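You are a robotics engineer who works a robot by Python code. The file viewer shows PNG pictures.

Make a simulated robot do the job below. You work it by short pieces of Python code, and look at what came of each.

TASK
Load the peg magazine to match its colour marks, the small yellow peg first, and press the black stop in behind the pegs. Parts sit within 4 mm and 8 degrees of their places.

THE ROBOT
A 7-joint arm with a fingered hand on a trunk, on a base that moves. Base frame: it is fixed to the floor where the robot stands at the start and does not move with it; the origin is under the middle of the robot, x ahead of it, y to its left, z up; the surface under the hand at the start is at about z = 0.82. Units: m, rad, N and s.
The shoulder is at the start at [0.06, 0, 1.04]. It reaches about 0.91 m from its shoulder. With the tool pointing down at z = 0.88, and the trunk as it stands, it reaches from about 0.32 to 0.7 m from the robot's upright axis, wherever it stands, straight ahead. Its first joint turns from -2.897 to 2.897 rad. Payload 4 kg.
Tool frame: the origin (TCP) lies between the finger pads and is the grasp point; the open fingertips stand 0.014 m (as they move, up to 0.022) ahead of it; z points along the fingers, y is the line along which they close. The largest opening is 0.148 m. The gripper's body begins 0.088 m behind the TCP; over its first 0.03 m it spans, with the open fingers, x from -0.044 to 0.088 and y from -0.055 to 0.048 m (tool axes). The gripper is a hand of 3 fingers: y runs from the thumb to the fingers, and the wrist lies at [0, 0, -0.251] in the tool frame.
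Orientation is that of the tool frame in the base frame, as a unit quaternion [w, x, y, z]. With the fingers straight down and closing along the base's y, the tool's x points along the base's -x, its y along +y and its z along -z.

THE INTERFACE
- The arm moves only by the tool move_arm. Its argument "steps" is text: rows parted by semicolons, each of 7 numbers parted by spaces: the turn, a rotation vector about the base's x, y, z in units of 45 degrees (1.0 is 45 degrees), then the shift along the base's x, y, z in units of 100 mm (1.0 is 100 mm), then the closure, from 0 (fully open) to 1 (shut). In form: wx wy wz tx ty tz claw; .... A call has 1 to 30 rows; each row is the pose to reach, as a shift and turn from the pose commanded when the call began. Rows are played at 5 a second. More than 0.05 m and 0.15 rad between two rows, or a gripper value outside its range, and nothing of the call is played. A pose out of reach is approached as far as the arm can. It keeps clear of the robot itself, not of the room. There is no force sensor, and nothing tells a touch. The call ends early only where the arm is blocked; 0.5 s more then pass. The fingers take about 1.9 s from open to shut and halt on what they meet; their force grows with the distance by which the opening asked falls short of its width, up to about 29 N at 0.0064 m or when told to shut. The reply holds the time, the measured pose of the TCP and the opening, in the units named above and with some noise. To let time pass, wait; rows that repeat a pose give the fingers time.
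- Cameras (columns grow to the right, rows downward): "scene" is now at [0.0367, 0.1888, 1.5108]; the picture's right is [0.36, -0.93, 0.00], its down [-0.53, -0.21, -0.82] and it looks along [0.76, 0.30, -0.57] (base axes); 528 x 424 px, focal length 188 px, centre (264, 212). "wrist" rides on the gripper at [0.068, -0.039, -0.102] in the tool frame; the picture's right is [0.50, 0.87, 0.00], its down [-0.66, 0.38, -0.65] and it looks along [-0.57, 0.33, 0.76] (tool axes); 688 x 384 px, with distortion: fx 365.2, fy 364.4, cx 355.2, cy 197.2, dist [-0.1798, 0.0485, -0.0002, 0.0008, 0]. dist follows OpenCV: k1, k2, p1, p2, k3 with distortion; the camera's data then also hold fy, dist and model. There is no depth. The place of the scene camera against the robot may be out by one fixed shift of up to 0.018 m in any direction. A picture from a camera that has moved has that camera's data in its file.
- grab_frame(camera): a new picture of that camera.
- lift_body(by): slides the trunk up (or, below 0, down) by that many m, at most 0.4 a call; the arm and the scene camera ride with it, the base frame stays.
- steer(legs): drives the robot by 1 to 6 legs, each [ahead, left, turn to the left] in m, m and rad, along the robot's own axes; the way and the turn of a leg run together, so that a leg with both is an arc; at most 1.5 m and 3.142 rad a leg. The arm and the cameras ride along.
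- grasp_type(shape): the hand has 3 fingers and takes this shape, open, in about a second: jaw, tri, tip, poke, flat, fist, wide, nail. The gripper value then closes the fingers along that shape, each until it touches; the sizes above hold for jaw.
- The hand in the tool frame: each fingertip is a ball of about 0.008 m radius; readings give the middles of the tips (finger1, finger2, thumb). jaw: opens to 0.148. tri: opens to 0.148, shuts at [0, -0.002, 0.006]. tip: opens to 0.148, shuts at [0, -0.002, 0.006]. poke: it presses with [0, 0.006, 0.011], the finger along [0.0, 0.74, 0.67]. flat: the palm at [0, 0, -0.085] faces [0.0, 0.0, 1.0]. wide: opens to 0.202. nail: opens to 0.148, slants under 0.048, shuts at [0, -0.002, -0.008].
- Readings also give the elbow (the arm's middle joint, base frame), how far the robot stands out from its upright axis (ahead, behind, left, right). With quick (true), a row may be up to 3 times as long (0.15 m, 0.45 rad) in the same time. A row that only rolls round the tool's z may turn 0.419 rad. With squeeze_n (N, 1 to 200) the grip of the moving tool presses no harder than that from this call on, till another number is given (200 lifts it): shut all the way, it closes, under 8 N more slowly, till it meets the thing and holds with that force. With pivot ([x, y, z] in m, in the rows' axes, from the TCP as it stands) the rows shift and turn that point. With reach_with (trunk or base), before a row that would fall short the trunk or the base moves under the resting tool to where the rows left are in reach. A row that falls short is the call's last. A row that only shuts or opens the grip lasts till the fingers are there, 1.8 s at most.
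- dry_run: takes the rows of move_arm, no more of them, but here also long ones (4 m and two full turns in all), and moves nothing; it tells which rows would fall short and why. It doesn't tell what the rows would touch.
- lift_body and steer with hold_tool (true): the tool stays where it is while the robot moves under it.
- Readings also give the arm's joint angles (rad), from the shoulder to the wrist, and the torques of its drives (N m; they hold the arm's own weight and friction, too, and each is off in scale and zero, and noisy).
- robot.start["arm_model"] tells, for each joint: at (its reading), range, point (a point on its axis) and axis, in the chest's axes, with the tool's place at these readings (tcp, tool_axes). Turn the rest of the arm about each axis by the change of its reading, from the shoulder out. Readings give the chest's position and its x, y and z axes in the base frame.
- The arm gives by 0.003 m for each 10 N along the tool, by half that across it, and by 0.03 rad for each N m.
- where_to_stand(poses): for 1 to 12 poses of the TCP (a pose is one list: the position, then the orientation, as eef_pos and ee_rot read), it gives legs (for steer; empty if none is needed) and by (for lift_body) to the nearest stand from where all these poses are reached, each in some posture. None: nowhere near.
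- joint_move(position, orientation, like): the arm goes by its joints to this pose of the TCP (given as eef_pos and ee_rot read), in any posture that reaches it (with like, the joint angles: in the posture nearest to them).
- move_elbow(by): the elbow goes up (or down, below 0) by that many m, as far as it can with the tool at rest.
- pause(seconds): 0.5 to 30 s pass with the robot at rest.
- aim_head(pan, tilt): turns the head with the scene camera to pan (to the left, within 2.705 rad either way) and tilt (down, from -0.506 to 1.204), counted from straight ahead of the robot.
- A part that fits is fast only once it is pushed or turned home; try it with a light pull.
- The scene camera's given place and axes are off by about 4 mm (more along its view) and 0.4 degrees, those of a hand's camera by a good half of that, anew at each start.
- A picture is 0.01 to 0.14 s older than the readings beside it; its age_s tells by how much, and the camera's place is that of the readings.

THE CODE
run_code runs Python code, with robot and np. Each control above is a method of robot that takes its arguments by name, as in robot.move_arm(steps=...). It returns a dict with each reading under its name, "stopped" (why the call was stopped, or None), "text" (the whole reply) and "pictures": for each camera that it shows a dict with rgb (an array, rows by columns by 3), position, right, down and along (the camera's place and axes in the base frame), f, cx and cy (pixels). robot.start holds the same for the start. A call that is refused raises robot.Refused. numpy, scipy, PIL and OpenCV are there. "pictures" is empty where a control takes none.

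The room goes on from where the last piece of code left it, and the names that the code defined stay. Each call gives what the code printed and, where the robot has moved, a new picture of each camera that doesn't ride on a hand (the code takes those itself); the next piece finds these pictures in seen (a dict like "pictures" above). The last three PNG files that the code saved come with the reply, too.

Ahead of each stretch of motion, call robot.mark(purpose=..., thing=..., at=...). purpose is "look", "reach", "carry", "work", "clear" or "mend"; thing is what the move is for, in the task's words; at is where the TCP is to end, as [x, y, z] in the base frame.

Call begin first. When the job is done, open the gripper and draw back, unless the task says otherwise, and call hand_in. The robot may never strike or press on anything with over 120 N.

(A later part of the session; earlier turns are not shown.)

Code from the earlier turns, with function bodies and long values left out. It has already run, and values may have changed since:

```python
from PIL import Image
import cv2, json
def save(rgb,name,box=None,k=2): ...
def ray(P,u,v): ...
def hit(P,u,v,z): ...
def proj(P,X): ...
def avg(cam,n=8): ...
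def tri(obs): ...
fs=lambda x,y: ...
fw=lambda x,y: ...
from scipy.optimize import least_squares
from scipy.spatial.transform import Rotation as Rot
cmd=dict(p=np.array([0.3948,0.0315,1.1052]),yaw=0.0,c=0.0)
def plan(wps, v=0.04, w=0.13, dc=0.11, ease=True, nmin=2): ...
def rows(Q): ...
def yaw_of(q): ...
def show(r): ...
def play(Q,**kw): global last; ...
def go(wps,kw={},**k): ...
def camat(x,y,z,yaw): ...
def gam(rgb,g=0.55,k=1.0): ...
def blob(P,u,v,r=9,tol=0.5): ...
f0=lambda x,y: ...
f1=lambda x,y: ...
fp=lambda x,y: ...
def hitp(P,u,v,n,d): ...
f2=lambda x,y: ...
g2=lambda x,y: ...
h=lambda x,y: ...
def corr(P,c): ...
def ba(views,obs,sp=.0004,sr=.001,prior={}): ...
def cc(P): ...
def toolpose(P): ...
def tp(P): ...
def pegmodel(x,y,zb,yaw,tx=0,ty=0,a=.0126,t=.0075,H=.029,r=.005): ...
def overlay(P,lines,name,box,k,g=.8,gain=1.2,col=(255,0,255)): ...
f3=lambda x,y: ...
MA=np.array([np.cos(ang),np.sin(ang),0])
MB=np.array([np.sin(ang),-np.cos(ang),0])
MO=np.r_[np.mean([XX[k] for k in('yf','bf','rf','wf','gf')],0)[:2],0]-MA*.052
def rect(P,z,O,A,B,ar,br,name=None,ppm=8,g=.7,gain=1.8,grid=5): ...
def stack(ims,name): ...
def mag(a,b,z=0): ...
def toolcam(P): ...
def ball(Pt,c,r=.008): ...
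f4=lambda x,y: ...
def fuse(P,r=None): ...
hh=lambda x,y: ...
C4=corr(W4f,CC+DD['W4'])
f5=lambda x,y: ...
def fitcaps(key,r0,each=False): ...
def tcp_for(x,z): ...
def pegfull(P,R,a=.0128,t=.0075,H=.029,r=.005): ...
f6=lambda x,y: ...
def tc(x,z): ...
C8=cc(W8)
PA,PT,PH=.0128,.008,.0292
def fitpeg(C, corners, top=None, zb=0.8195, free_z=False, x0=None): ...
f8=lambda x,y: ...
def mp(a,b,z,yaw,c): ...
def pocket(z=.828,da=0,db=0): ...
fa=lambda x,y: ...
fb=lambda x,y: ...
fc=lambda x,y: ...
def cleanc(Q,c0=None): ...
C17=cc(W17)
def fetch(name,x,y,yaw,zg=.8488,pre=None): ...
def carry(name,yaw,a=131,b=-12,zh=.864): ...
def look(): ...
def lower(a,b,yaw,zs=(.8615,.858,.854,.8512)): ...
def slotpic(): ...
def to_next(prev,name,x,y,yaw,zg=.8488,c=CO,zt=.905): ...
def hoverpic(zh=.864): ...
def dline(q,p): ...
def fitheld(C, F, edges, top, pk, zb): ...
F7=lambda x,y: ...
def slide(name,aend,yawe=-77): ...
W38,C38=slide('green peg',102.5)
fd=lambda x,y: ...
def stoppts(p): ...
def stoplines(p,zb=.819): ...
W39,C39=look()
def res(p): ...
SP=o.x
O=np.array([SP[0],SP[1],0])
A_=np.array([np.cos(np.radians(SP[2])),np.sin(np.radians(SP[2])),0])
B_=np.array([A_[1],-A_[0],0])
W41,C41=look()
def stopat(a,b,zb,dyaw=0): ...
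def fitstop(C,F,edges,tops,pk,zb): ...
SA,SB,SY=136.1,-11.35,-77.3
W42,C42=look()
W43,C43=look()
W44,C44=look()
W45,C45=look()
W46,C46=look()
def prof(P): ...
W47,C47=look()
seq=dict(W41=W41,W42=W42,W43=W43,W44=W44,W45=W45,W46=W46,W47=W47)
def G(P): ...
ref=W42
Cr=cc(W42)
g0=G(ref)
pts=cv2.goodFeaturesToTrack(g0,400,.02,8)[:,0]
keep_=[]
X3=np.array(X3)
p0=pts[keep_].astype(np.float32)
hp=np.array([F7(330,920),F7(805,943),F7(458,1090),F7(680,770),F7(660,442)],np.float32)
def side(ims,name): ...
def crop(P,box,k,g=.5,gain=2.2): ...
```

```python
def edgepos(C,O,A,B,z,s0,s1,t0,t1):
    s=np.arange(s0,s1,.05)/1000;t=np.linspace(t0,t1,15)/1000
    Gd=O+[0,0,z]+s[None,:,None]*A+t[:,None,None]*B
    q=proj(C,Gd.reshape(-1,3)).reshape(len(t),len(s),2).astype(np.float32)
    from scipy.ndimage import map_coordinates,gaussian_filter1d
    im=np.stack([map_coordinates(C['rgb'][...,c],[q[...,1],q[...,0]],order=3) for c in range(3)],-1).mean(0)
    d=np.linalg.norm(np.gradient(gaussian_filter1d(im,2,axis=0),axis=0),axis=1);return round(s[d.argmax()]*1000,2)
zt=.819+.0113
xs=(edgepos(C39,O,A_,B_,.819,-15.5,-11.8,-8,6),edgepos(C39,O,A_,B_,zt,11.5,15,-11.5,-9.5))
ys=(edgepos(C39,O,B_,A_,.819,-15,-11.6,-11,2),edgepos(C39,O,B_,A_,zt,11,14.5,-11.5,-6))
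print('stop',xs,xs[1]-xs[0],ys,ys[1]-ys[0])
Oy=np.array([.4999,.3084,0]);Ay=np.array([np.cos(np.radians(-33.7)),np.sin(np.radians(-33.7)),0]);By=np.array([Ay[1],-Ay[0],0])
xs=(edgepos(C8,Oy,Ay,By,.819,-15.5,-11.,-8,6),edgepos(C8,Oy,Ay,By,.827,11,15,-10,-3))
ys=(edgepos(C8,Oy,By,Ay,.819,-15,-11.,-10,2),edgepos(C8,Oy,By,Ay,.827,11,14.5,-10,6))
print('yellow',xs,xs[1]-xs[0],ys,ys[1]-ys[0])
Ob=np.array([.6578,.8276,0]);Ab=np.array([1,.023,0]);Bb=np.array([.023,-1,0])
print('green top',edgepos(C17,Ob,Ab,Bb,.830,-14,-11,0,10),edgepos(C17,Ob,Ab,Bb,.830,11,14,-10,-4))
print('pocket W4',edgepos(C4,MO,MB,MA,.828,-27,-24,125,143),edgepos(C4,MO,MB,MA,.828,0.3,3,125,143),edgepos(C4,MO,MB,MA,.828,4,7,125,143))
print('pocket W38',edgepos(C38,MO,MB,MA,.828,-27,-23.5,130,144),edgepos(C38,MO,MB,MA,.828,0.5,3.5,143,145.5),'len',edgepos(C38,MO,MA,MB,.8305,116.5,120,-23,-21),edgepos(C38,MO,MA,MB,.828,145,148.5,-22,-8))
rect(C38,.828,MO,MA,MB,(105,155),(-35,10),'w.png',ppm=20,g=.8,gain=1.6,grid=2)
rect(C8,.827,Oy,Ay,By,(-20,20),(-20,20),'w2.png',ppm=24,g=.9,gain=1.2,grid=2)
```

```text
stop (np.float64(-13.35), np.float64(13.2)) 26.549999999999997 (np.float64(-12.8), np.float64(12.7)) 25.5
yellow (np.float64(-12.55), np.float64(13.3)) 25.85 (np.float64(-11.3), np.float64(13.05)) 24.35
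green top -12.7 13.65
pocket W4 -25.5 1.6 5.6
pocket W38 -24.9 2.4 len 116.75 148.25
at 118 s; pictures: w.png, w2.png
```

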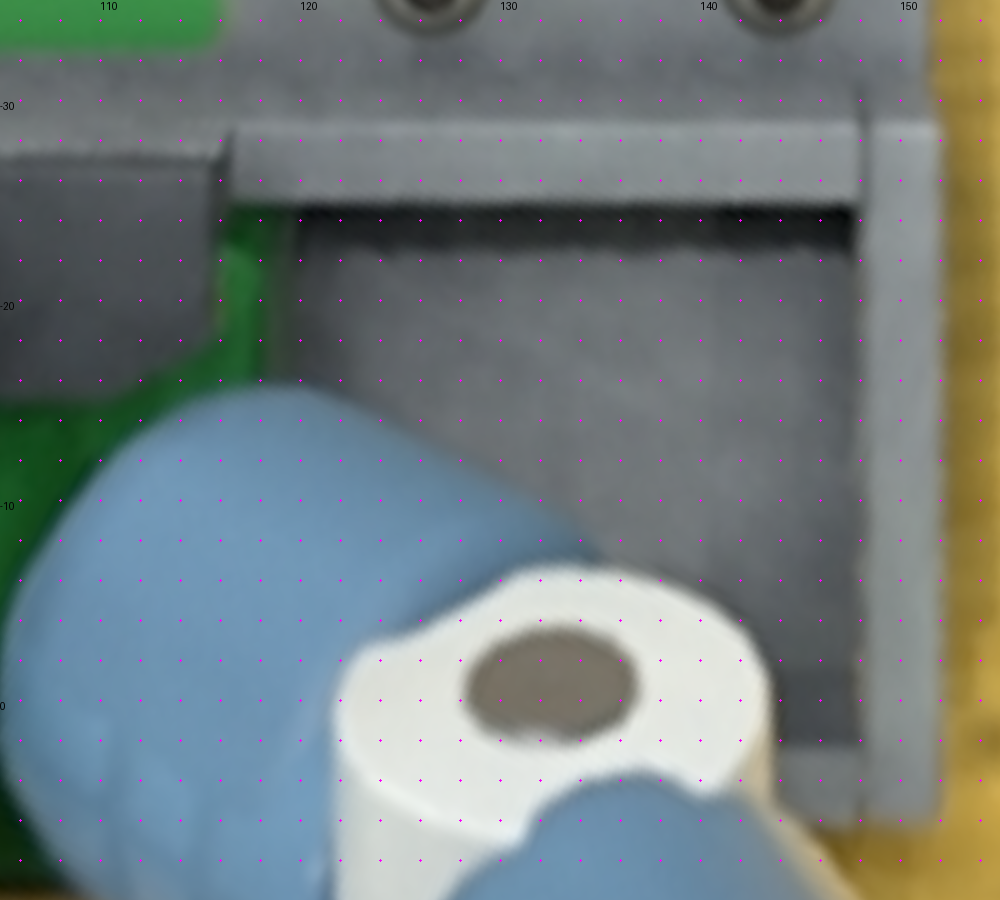

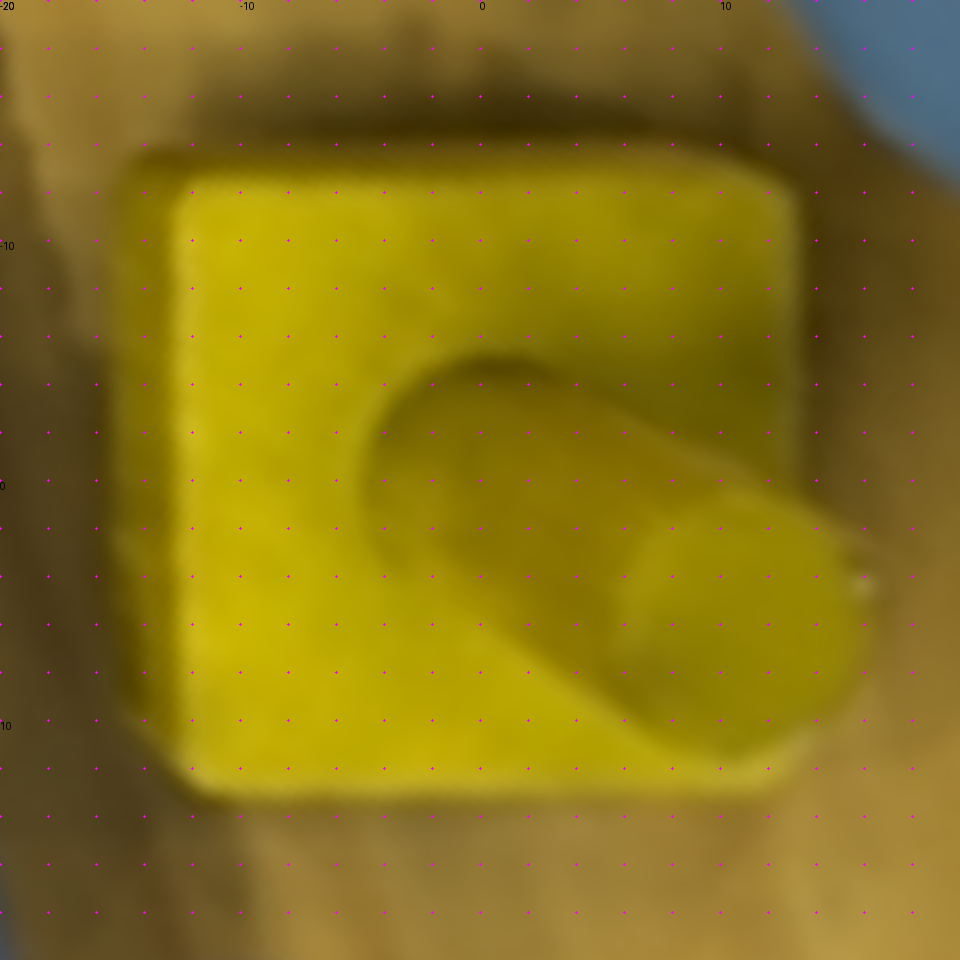

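```python
robot.mark(purpose='mend',thing='black stop',at=list(mag(142,50,.8472)))
go([mp(136.3,-11.3,.866,-78,1),mp(139,12,.872,-97,1),mp(142,46,.863,-120,1),mp(142,50,.8535,-122,1),mp(142,50,.8472,-122,1)],v=.016,w=.12)
W48,C48=look();print(tp(W48))
fdir=lambda az:np.array([np.cos(np.radians(az)),np.sin(np.radians(az)),0])
c_=cmd['p']-fdir(150-122)*.0034-[.0008,.0002,0];p=SP.copy();p[:3]=c_[0],c_[1],-17.1-44.7+.5
overlay(C48,stoplines(p),'w.png',(270,50,450,220),7,g=.55,gain=1.8)
```

```text
t 120.1 stopped None pos [0.5492, 0.4067, 0.8473] cmd [0.55   0.4072 0.8472] yaw (np.float64(-122.10282486438167), array([0.13, 0.47])) -122.0 grip 0.0153 c 1.0
 tips [[0.0118, 0.0077, 0.0045], [-0.0124, 0.0083, 0.005], [-0.0006, -0.0136, 0.0052]] q [0.094, 0.593, -0.291, 1.785, 0.216, 0.792, -0.23] tau [0.93, -15.25, -1.43, -4.94, 0.01, -0.08, 0.01]
(array([0.5493, 0.4073, 0.8471]), np.float64(-122.23), array([0.24, 0.27]))
at 120 s; pictures: scene, w.png
```

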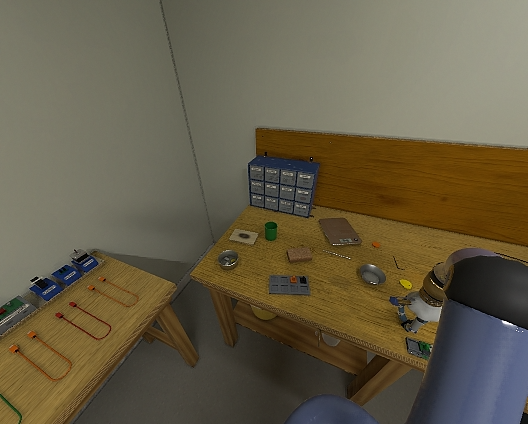

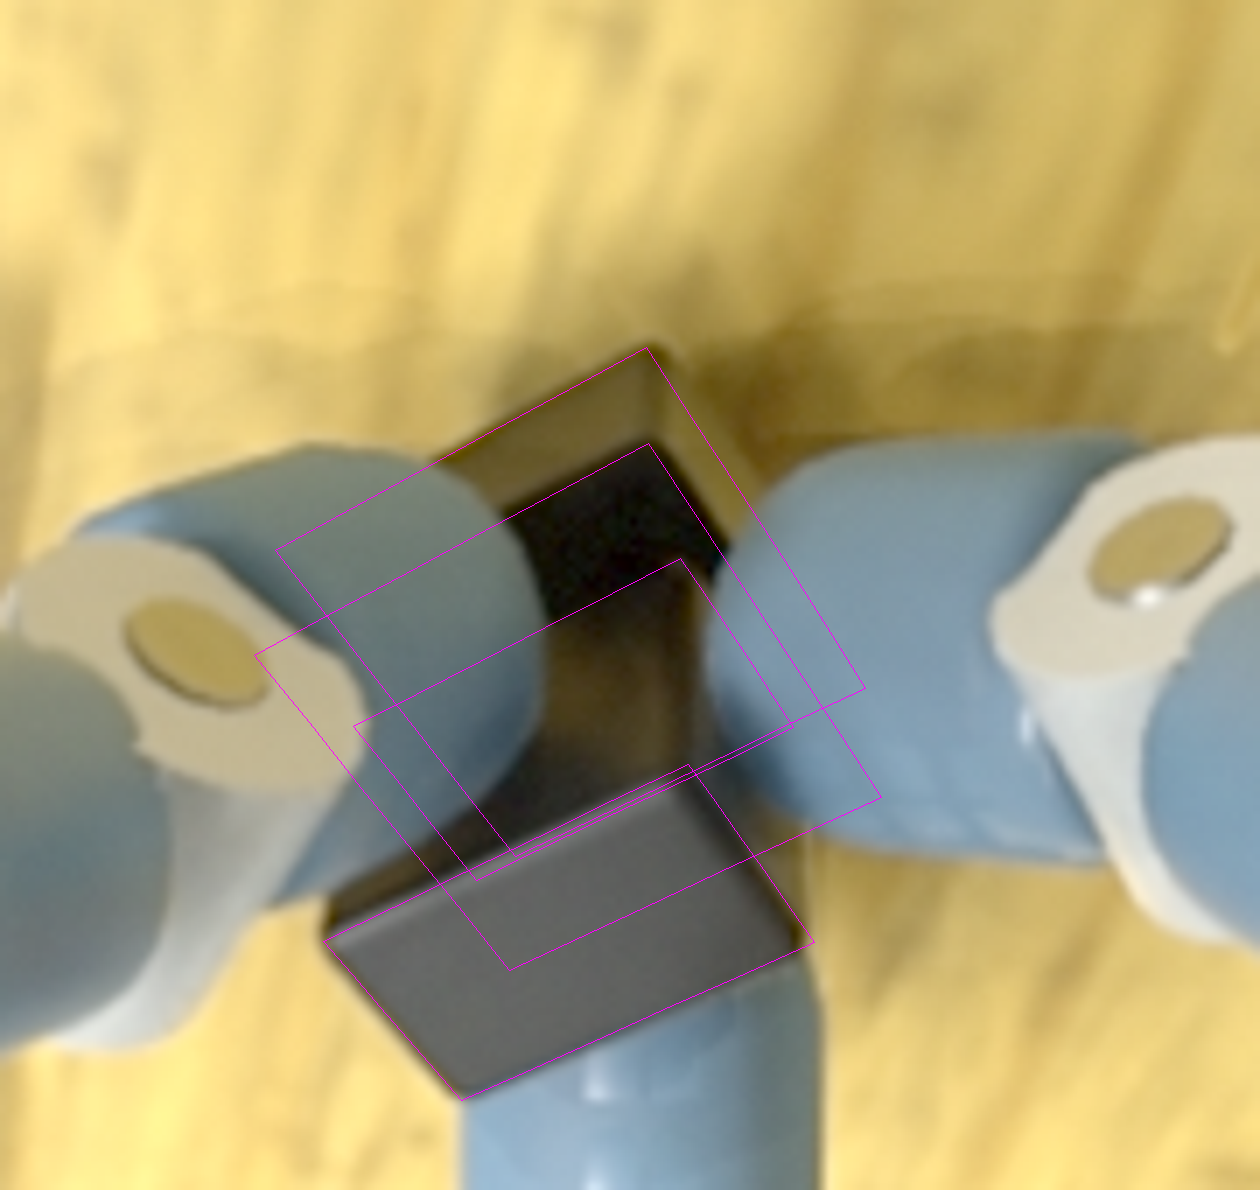

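```python
g=c_+[.0008,.0002,0]-fdir(118.7)*.0028;g[2]=.8487
p0_=cmd['p'].copy();Q=[(*p0_,-122,.76)]
for f in (.15,.4,.65,.87,1): Q.append((*(p0_+(g-p0_)*f),-122-29.5*f,.76))
Q.append((*g,-151.5,1))
robot.mark(purpose='mend',thing='black stop',at=list(g))
play(Q,squeeze_n=5)
W49,C49=look();print(tp(W49))
overlay(C49,stoplines(p),'w.png',(260,50,460,230),6,g=.55,gain=1.8)
```

```text
t 123.8 stopped None pos [0.5486, 0.4019, 0.8492] cmd [0.5484 0.4031 0.8487] yaw (np.float64(-151.2888318303708), array([0.17, 0.28])) -151.5 grip 0.0191 c 1.0
 tips [[0.0154, 0.0093, 0.0044], [-0.0141, 0.009, 0.0054], [-0.0005, -0.0152, 0.0064]] q [0.017, 0.613, -0.408, 1.775, 0.311, 0.819, 0.197] tau [0.62, -14.33, -2.24, -4.96, -0.04, -0.08, 0.01]
(array([0.5482, 0.4027, 0.8489]), np.float64(-151.32), array([0.15, 0.35]))
at 124 s; pictures: scene, w.png
```

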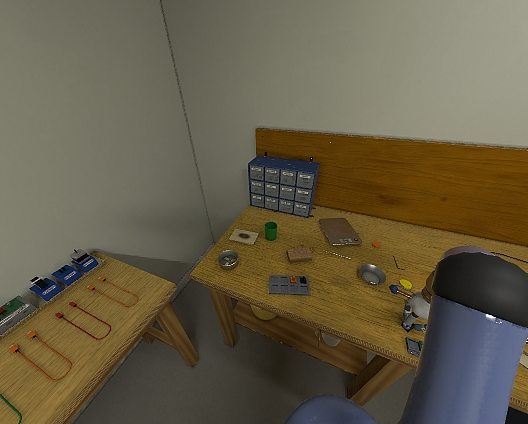

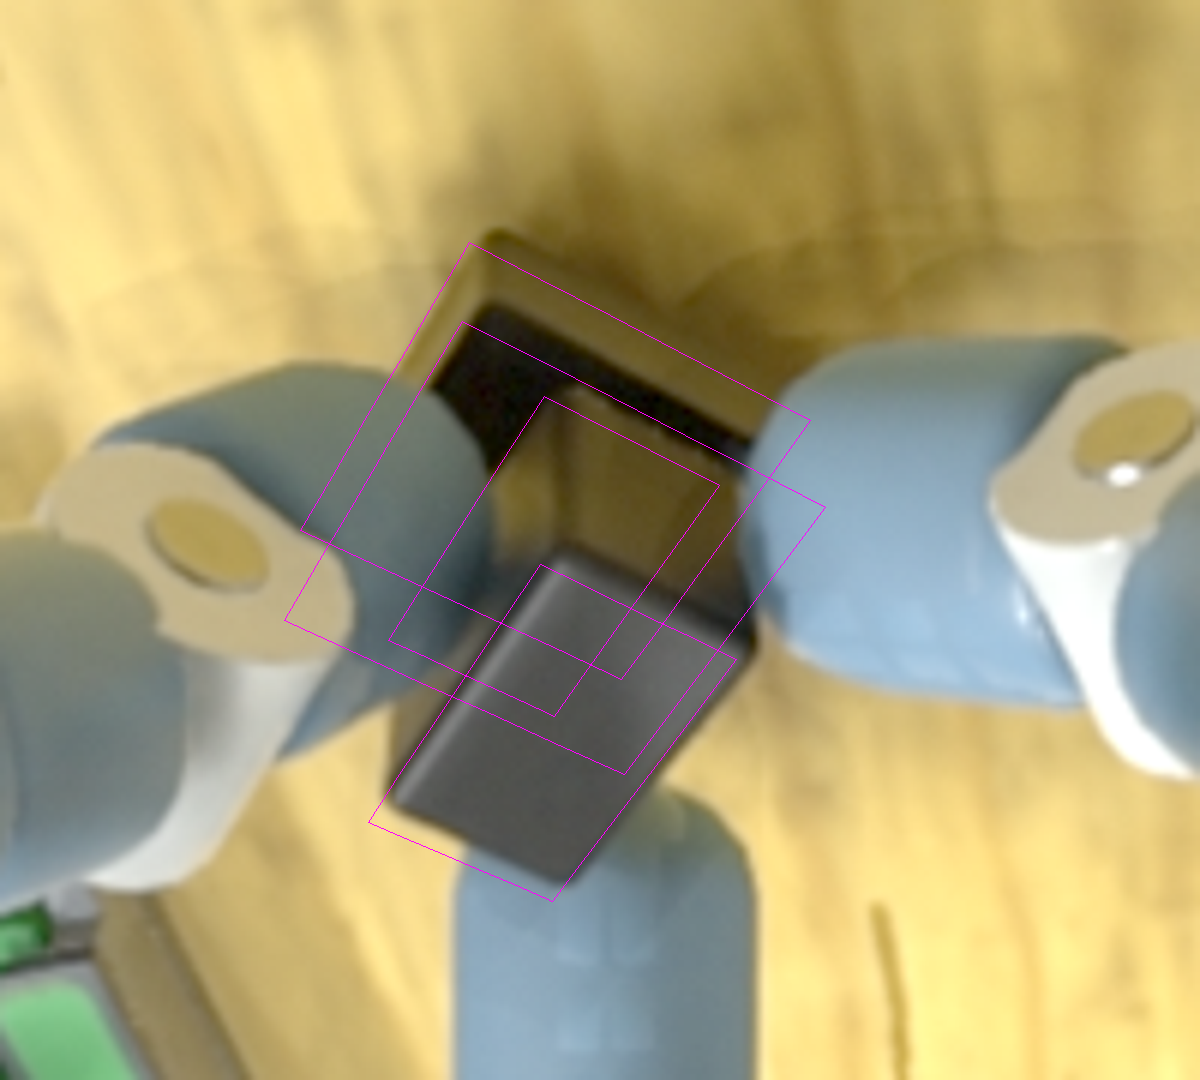

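```python
robot.mark(purpose='carry',thing='black stop',at=list(mag(130.6,-13.3,.852)))
x,y,z=cmd['p'];up=np.array([[x,y,z+.003,-151.5,1],[x,y,z+.009,-151.5,1]]);s=dict(cmd);cmd.update(p=up[-1,:3].copy())
Q=plan([mp(138,38,.870,-165,1),mp(135,5,.873,-191,1),mp(130.6,-13.3,.866,-197.3,1)],v=.016,w=.12);cmd.update(s)
play(np.vstack([up,Q]))
W50,C50=look();print(tp(W50))
overlay(C50,stopat(132.6,-12,.866-.0297,90)+pocket(),'w.png',(270,40,450,210),7,g=.55,gain=1.8)
save(gam(W50['rgb'],.55,1.8),'w2.png',(270,40,450,210),7)
```

```text
t 126.5 stopped None pos [0.4853, 0.4143, 0.8657] cmd [0.4862 0.4148 0.866 ] yaw (np.float64(162.86488769007792), array([0.03, 0.23])) -197.3 grip 0.0191 c 1.0
 tips [[0.0164, 0.0088, 0.005], [-0.0142, 0.0092, 0.0065], [-0.0002, -0.0162, 0.0056]] q [-0.124, 0.489, -0.628, 1.995, 0.4, 0.78, 0.834] tau [0.27, -12.32, -2.8, -4.73, -0.13, -0.05, 0.05]
(array([0.486 , 0.4148, 0.8659]), np.float64(162.78), array([0.11, 0.1 ]))
at 126 s; pictures: scene, w.png, w2.png
```

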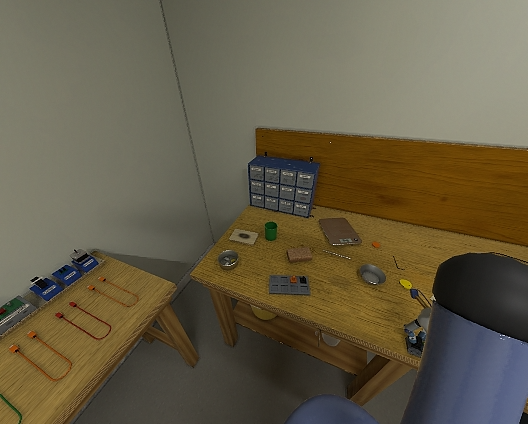

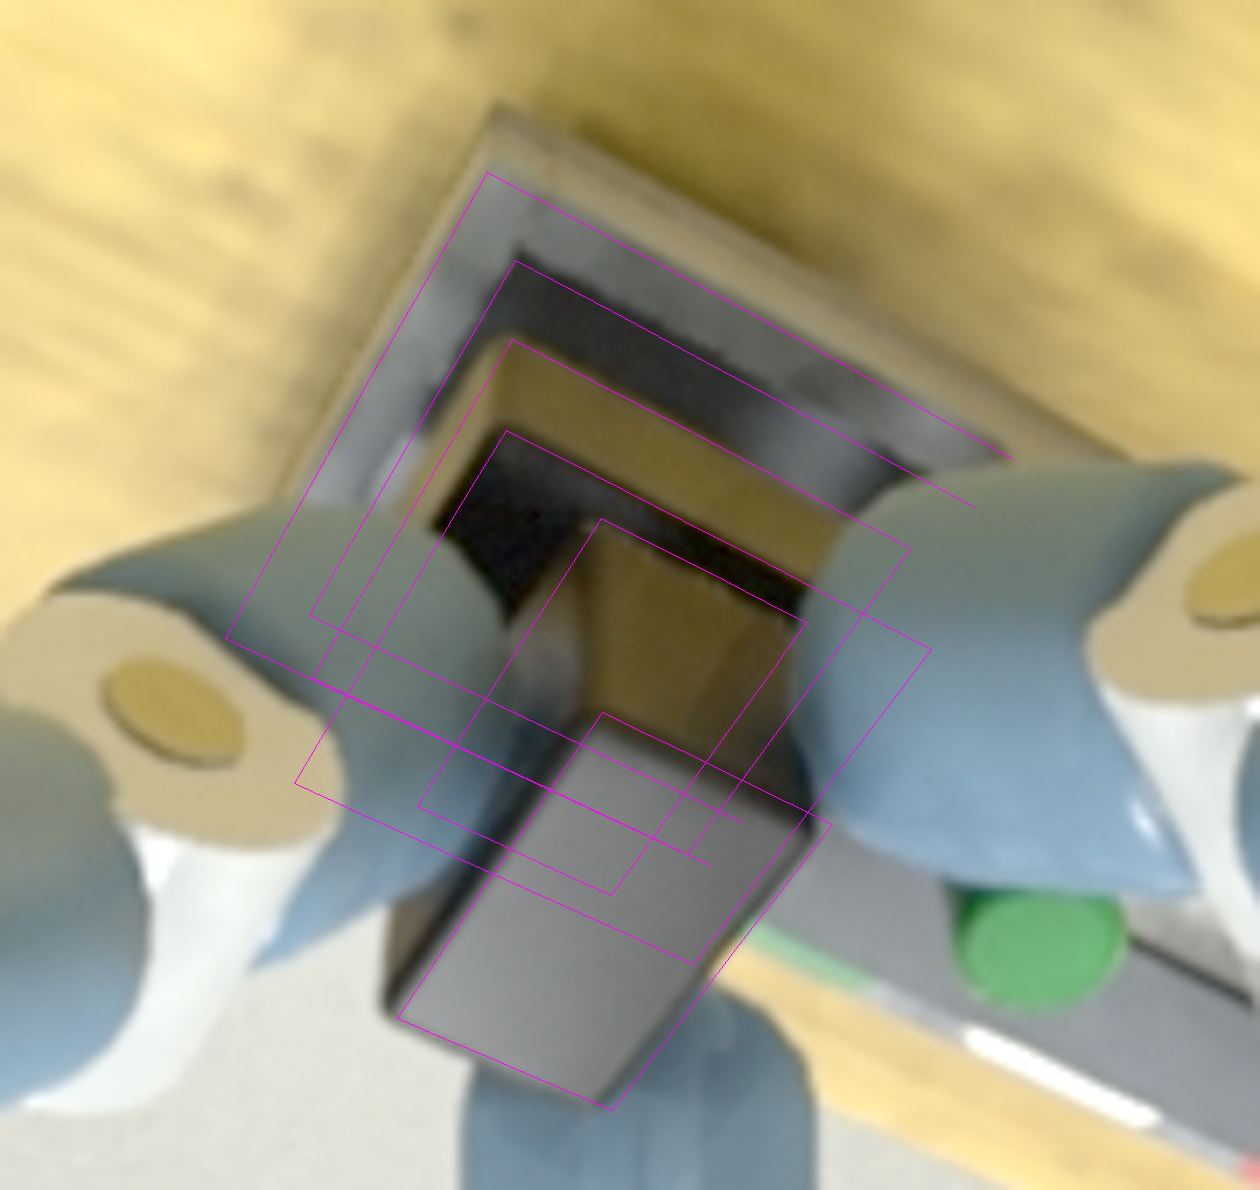

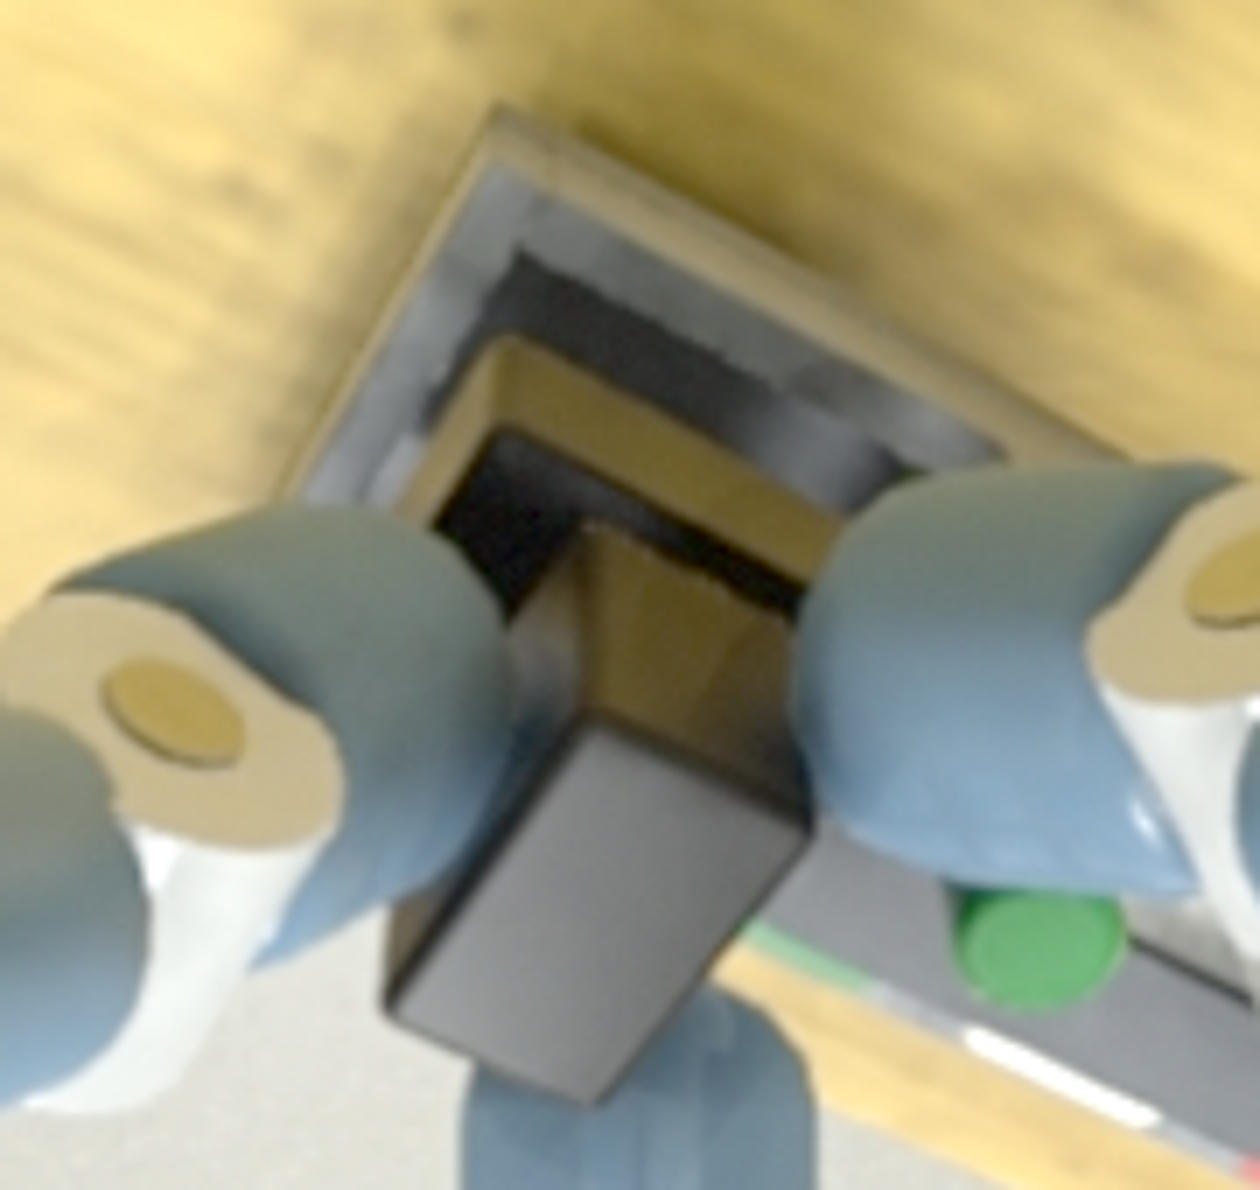

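```python
SA,SB,SY=129.8,-12.55,-196.4
play([mp(SA,SB,z,SY,1) for z in (.8635,.8605,.8575,.8548)])
W51,C51=look();print(tp(W51))
save(gam(W51['rgb'],.55,1.8),'w.png',(270,40,450,210),7)
```

```text
t 127.8 stopped None pos [0.4863, 0.413, 0.8562] cmd [0.4867 0.4138 0.8548] yaw (np.float64(163.44827958117085), array([0.03, 0.23])) -196.4 grip 0.0199 c 1.0
 tips [[0.0164, 0.0088, 0.005], [-0.0138, 0.0086, 0.0053], [-0.0002, -0.0162, 0.0056]] q [-0.105, 0.511, -0.611, 1.997, 0.415, 0.757, 0.806] tau [0.87, -11.3, -2.52, -3.22, -0.2, 0.2, 0.02]
(array([0.4865, 0.4139, 0.8553]), np.float64(163.6), array([0.03, 0.25]))
at 128 s; pictures: scene, w.png
```

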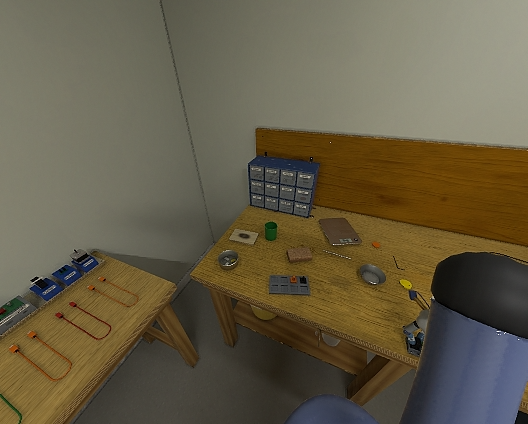

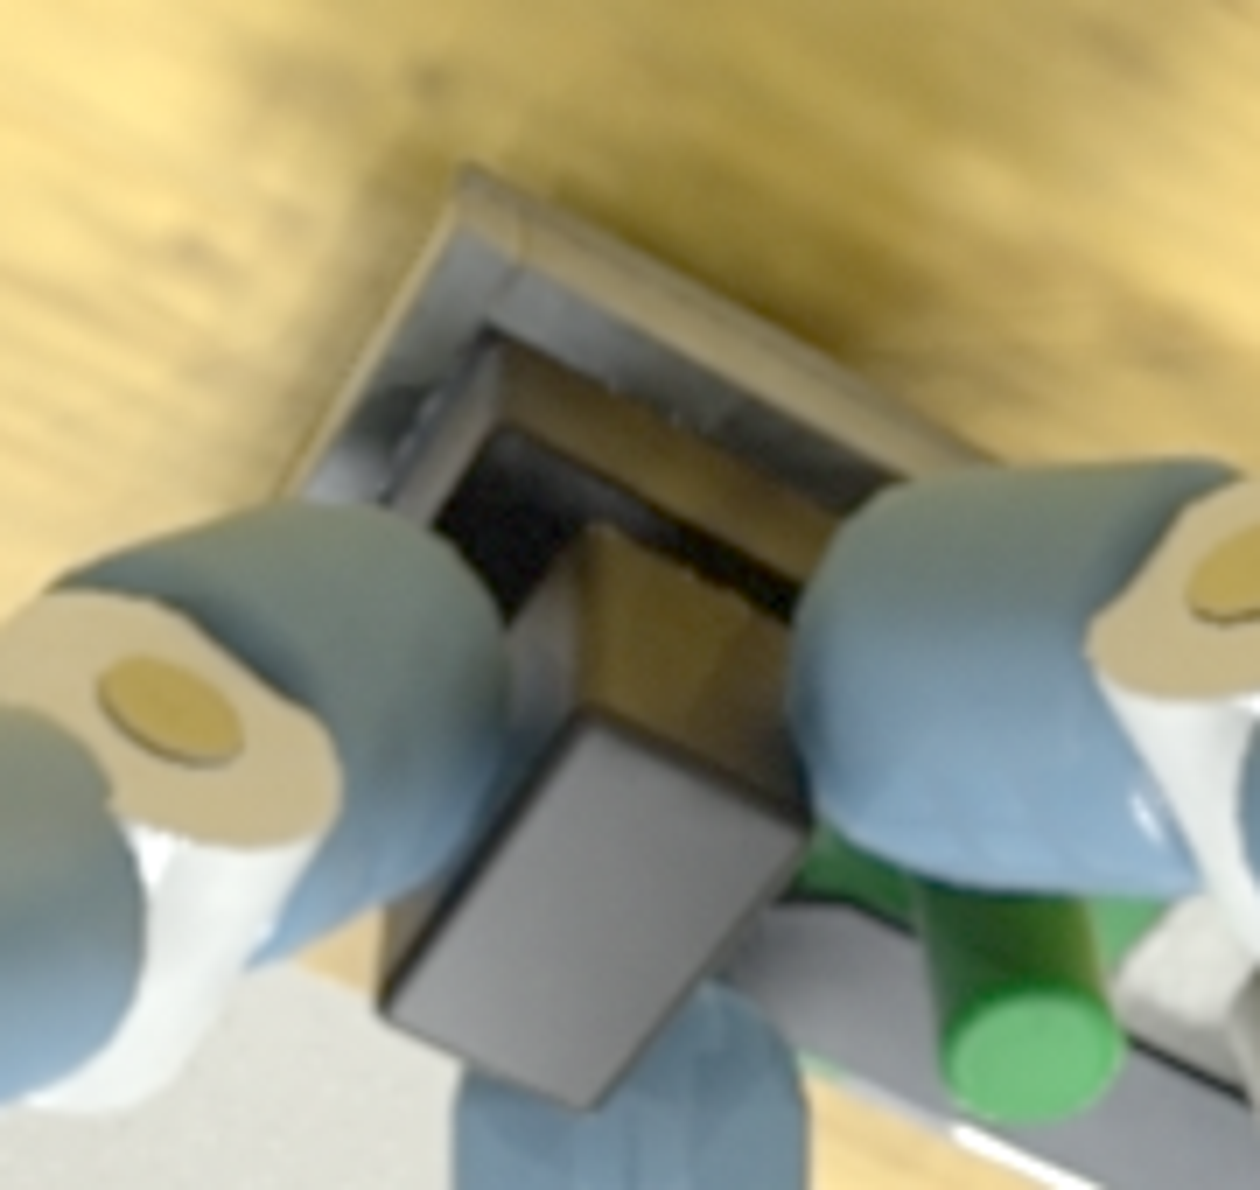

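```python
robot.mark(purpose='work',thing='black stop',at=list(mag(SA,SB,.850)))
play([mp(SA,SB,z,SY,1) for z in (.8532,.8516,.850)])
W52,C52=look();print(tp(W52))
def crop2(P,box,k,g=.55,gain=1.8):
    im=Image.fromarray(gam(P['rgb'],g,gain).astype(np.uint8)).crop(box);return im.resize((im.width*k,im.height*k),Image.BICUBIC)
side([crop2(P,(310,60,435,210),6) for P in (W51,W52)],'w.png')
```

```text
t 128.9 stopped None pos [0.487, 0.414, 0.8518] cmd [0.4867 0.4138 0.85  ] yaw (np.float64(163.44827958117085), array([0.03, 0.23])) -196.4 grip 0.0195 c 1.0
 tips [[0.0164, 0.0088, 0.005], [-0.0142, 0.0077, 0.0055], [-0.0002, -0.0162, 0.0056]] q [-0.099, 0.52, -0.602, 1.998, 0.424, 0.747, 0.801] tau [0.94, -11.0, -2.79, -3.46, -0.32, 0.01, 0.05]
(array([0.4867, 0.4137, 0.8509]), np.float64(163.63), array([0.03, 0.14]))
at 129 s; pictures: scene, w.png
```

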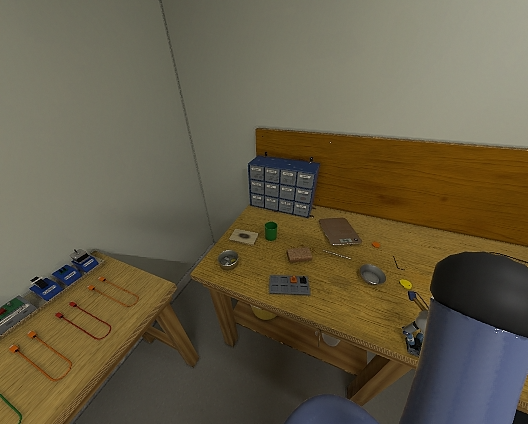

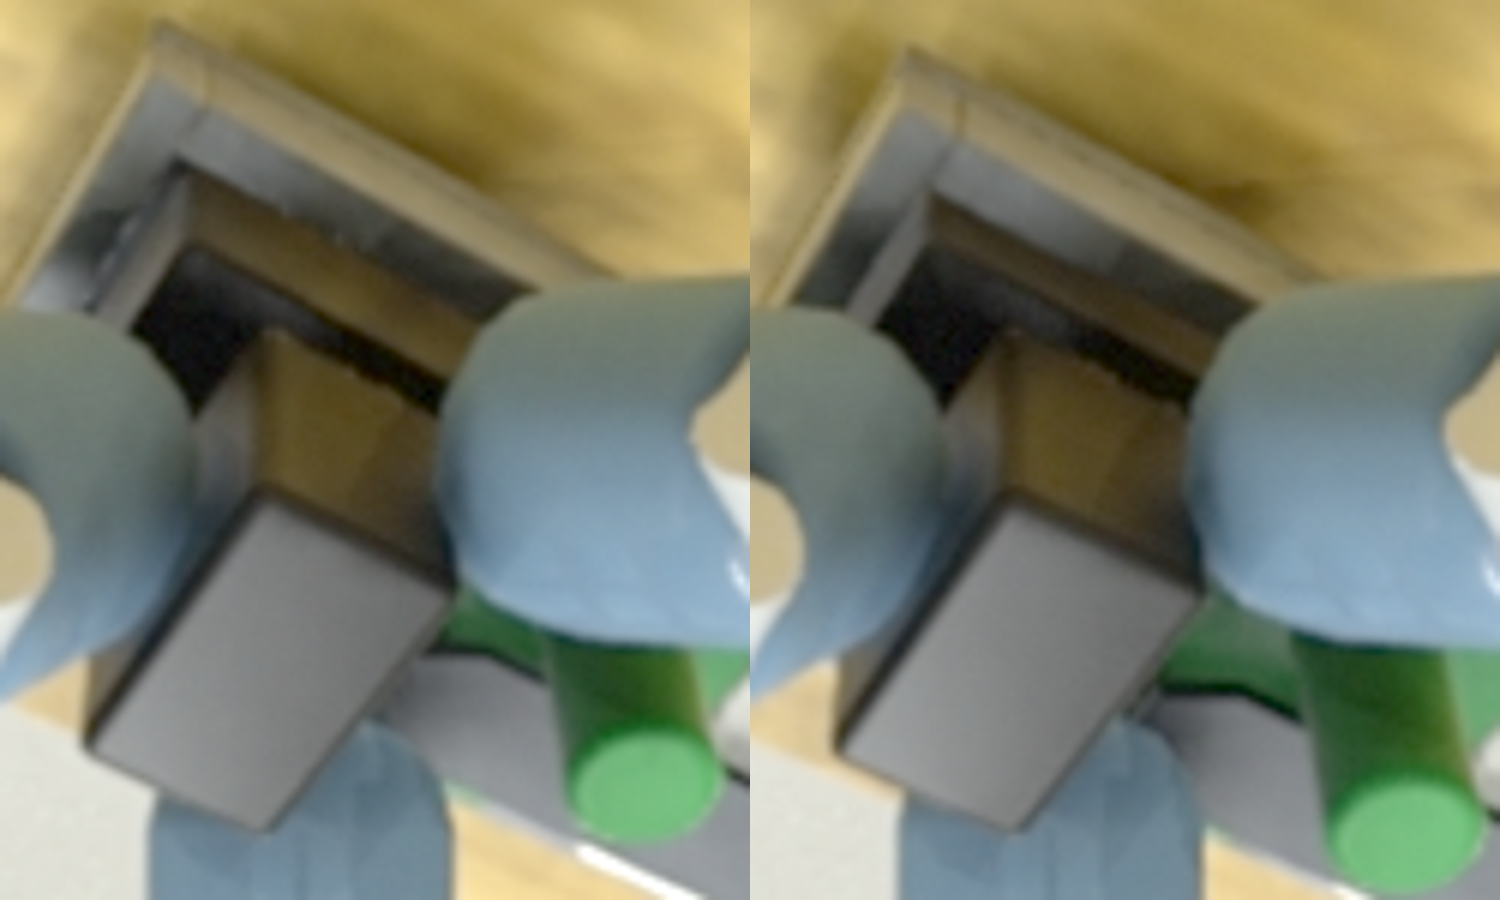

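```python
r=play([mp(SA,SB,z,SY,1) for z in (.848,.846)])
W53,C53=look();print(tp(W53))
r=play([mp(SA,SB,z,SY,1) for z in (.850,.853,.8545)])
W54,C54=look();print(tp(W54))
side([crop2(P,(310,60,435,210),4) for P in (W52,W53,W54)],'w.png')
```

```text
t 129.6 stopped None pos [0.4863, 0.4127, 0.8504] cmd [0.4867 0.4138 0.846 ] yaw (np.float64(163.4483240973474), array([-0.1 ,  0.13])) -196.4 grip 0.0186 c 1.0
 tips [[0.016, 0.0082, 0.005], [-0.0142, 0.0077, 0.0055], [-0.0002, -0.0162, 0.0056]] q [-0.094, 0.525, -0.599, 1.998, 0.428, 0.744, 0.798] tau [1.75, -7.65, -2.6, -2.03, -0.52, -0.28, 0.03]
(array([0.4861, 0.4135, 0.8483]), np.float64(163.44), array([-0.03,  0.13]))
t 130.6 stopped None pos [0.4857, 0.413, 0.8526] cmd [0.4867 0.4138 0.8545] yaw (np.float64(163.44804377034166), array([0.15, 0.21])) -196.4 grip 0.0178 c 1.0
 tips [[0.0156, 0.0084, 0.0055], [-0.0133, 0.0078, 0.0072], [-0.0002, -0.0162, 0.0056]] q [-0.101, 0.517, -0.606, 2.0, 0.421, 0.749, 0.803] tau [1.24, -13.37, -3.87, -4.72, -0.45, 0.07, 0.06]
(array([0.4865, 0.4136, 0.8534]), np.float64(163.55), array([0.15, 0.17]))
at 131 s; pictures: scene, w.png
```

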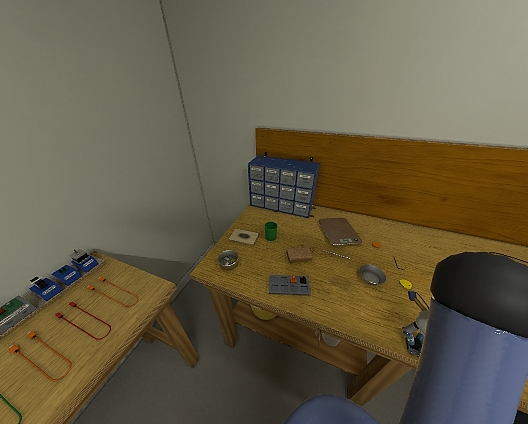

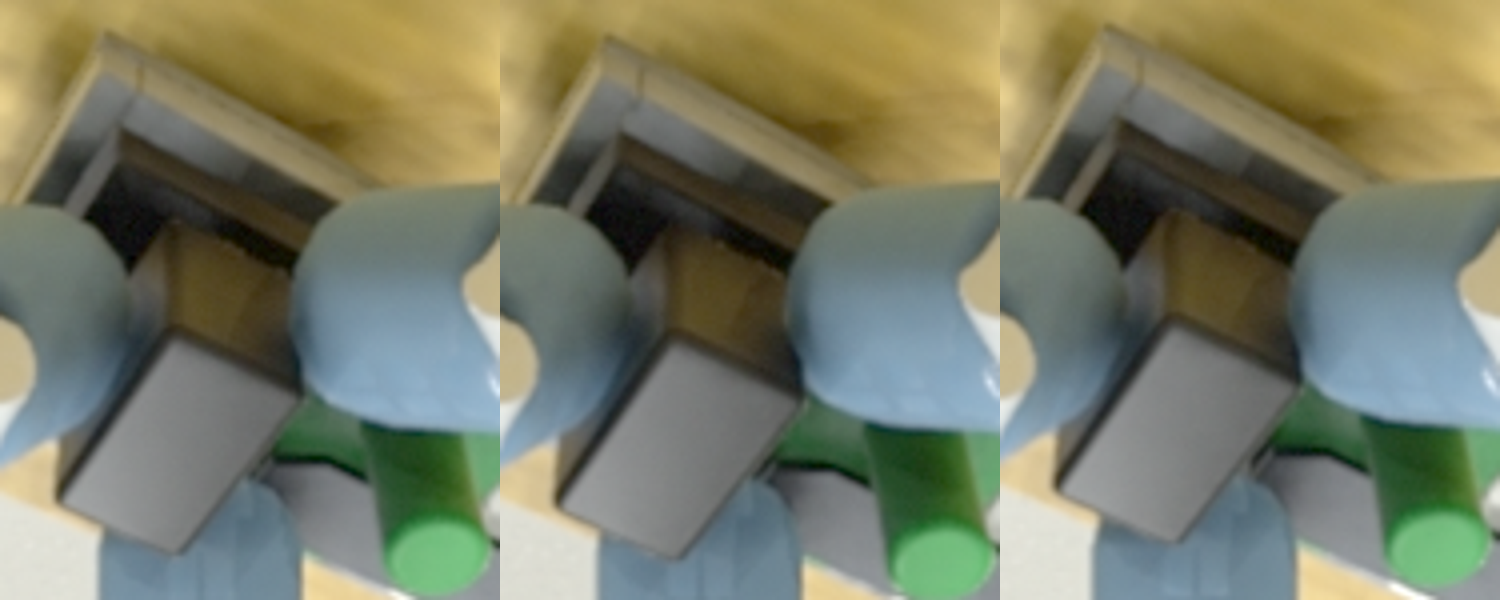

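```python
robot.mark(purpose='clear',thing='black stop',at=list(mag(100,15,.97)))
p0_=cmd['p'].copy()
Q=[(*p0_,SY,.76),(p0_[0],p0_[1],.862,SY,.76),(p0_[0],p0_[1],.876,SY,.66)]
s=dict(cmd);cmd.update(p=np.array(Q[-1][:3]),c=.66)
Q2=plan([mp(100,15,.97,SY,0)],v=.03,dc=.1,ease=False);cmd.update(s)
play(np.vstack([Q,Q2]))
W55,C55=look()
save(gam(W55['rgb'],.8,1.2),'w.png',None,2)
L=[]
for i in range(5):
    q=mag(1.2+26*i,-12);L+=pegmodel(q[0],q[1],.8225,72.9,a=PA,t=PT,H=PH)[3:]
overlay(C55,L+stopat(132.6,-12,.8225,90)[1::2],'w2.png',(230,0,530,210),5,g=.65,gain=1.4)
S55=avg('scene',4);save(gam(S55['rgb'],.8,1.1),'s2.png',(180,180,528,424),4)
```

```text
t 133.9 stopped None pos [0.5039, 0.3762, 0.9706] cmd [0.5043 0.3773 0.97  ] yaw (np.float64(163.44804377034166), array([0.15, 0.21])) -196.4 grip 0.1114 c 0.0
 tips [[0.0588, 0.0332, 0.0057], [-0.0583, 0.0328, 0.0055], [-0.0001, -0.0667, 0.0055]] q [-0.101, 0.422, -0.688, 1.723, 0.291, 1.103, 0.883] tau [0.63, -11.69, -2.43, -5.74, 0.01, -0.12, 0.0]
at 134 s; pictures: scene, w.png, w2.png, s2.png
```

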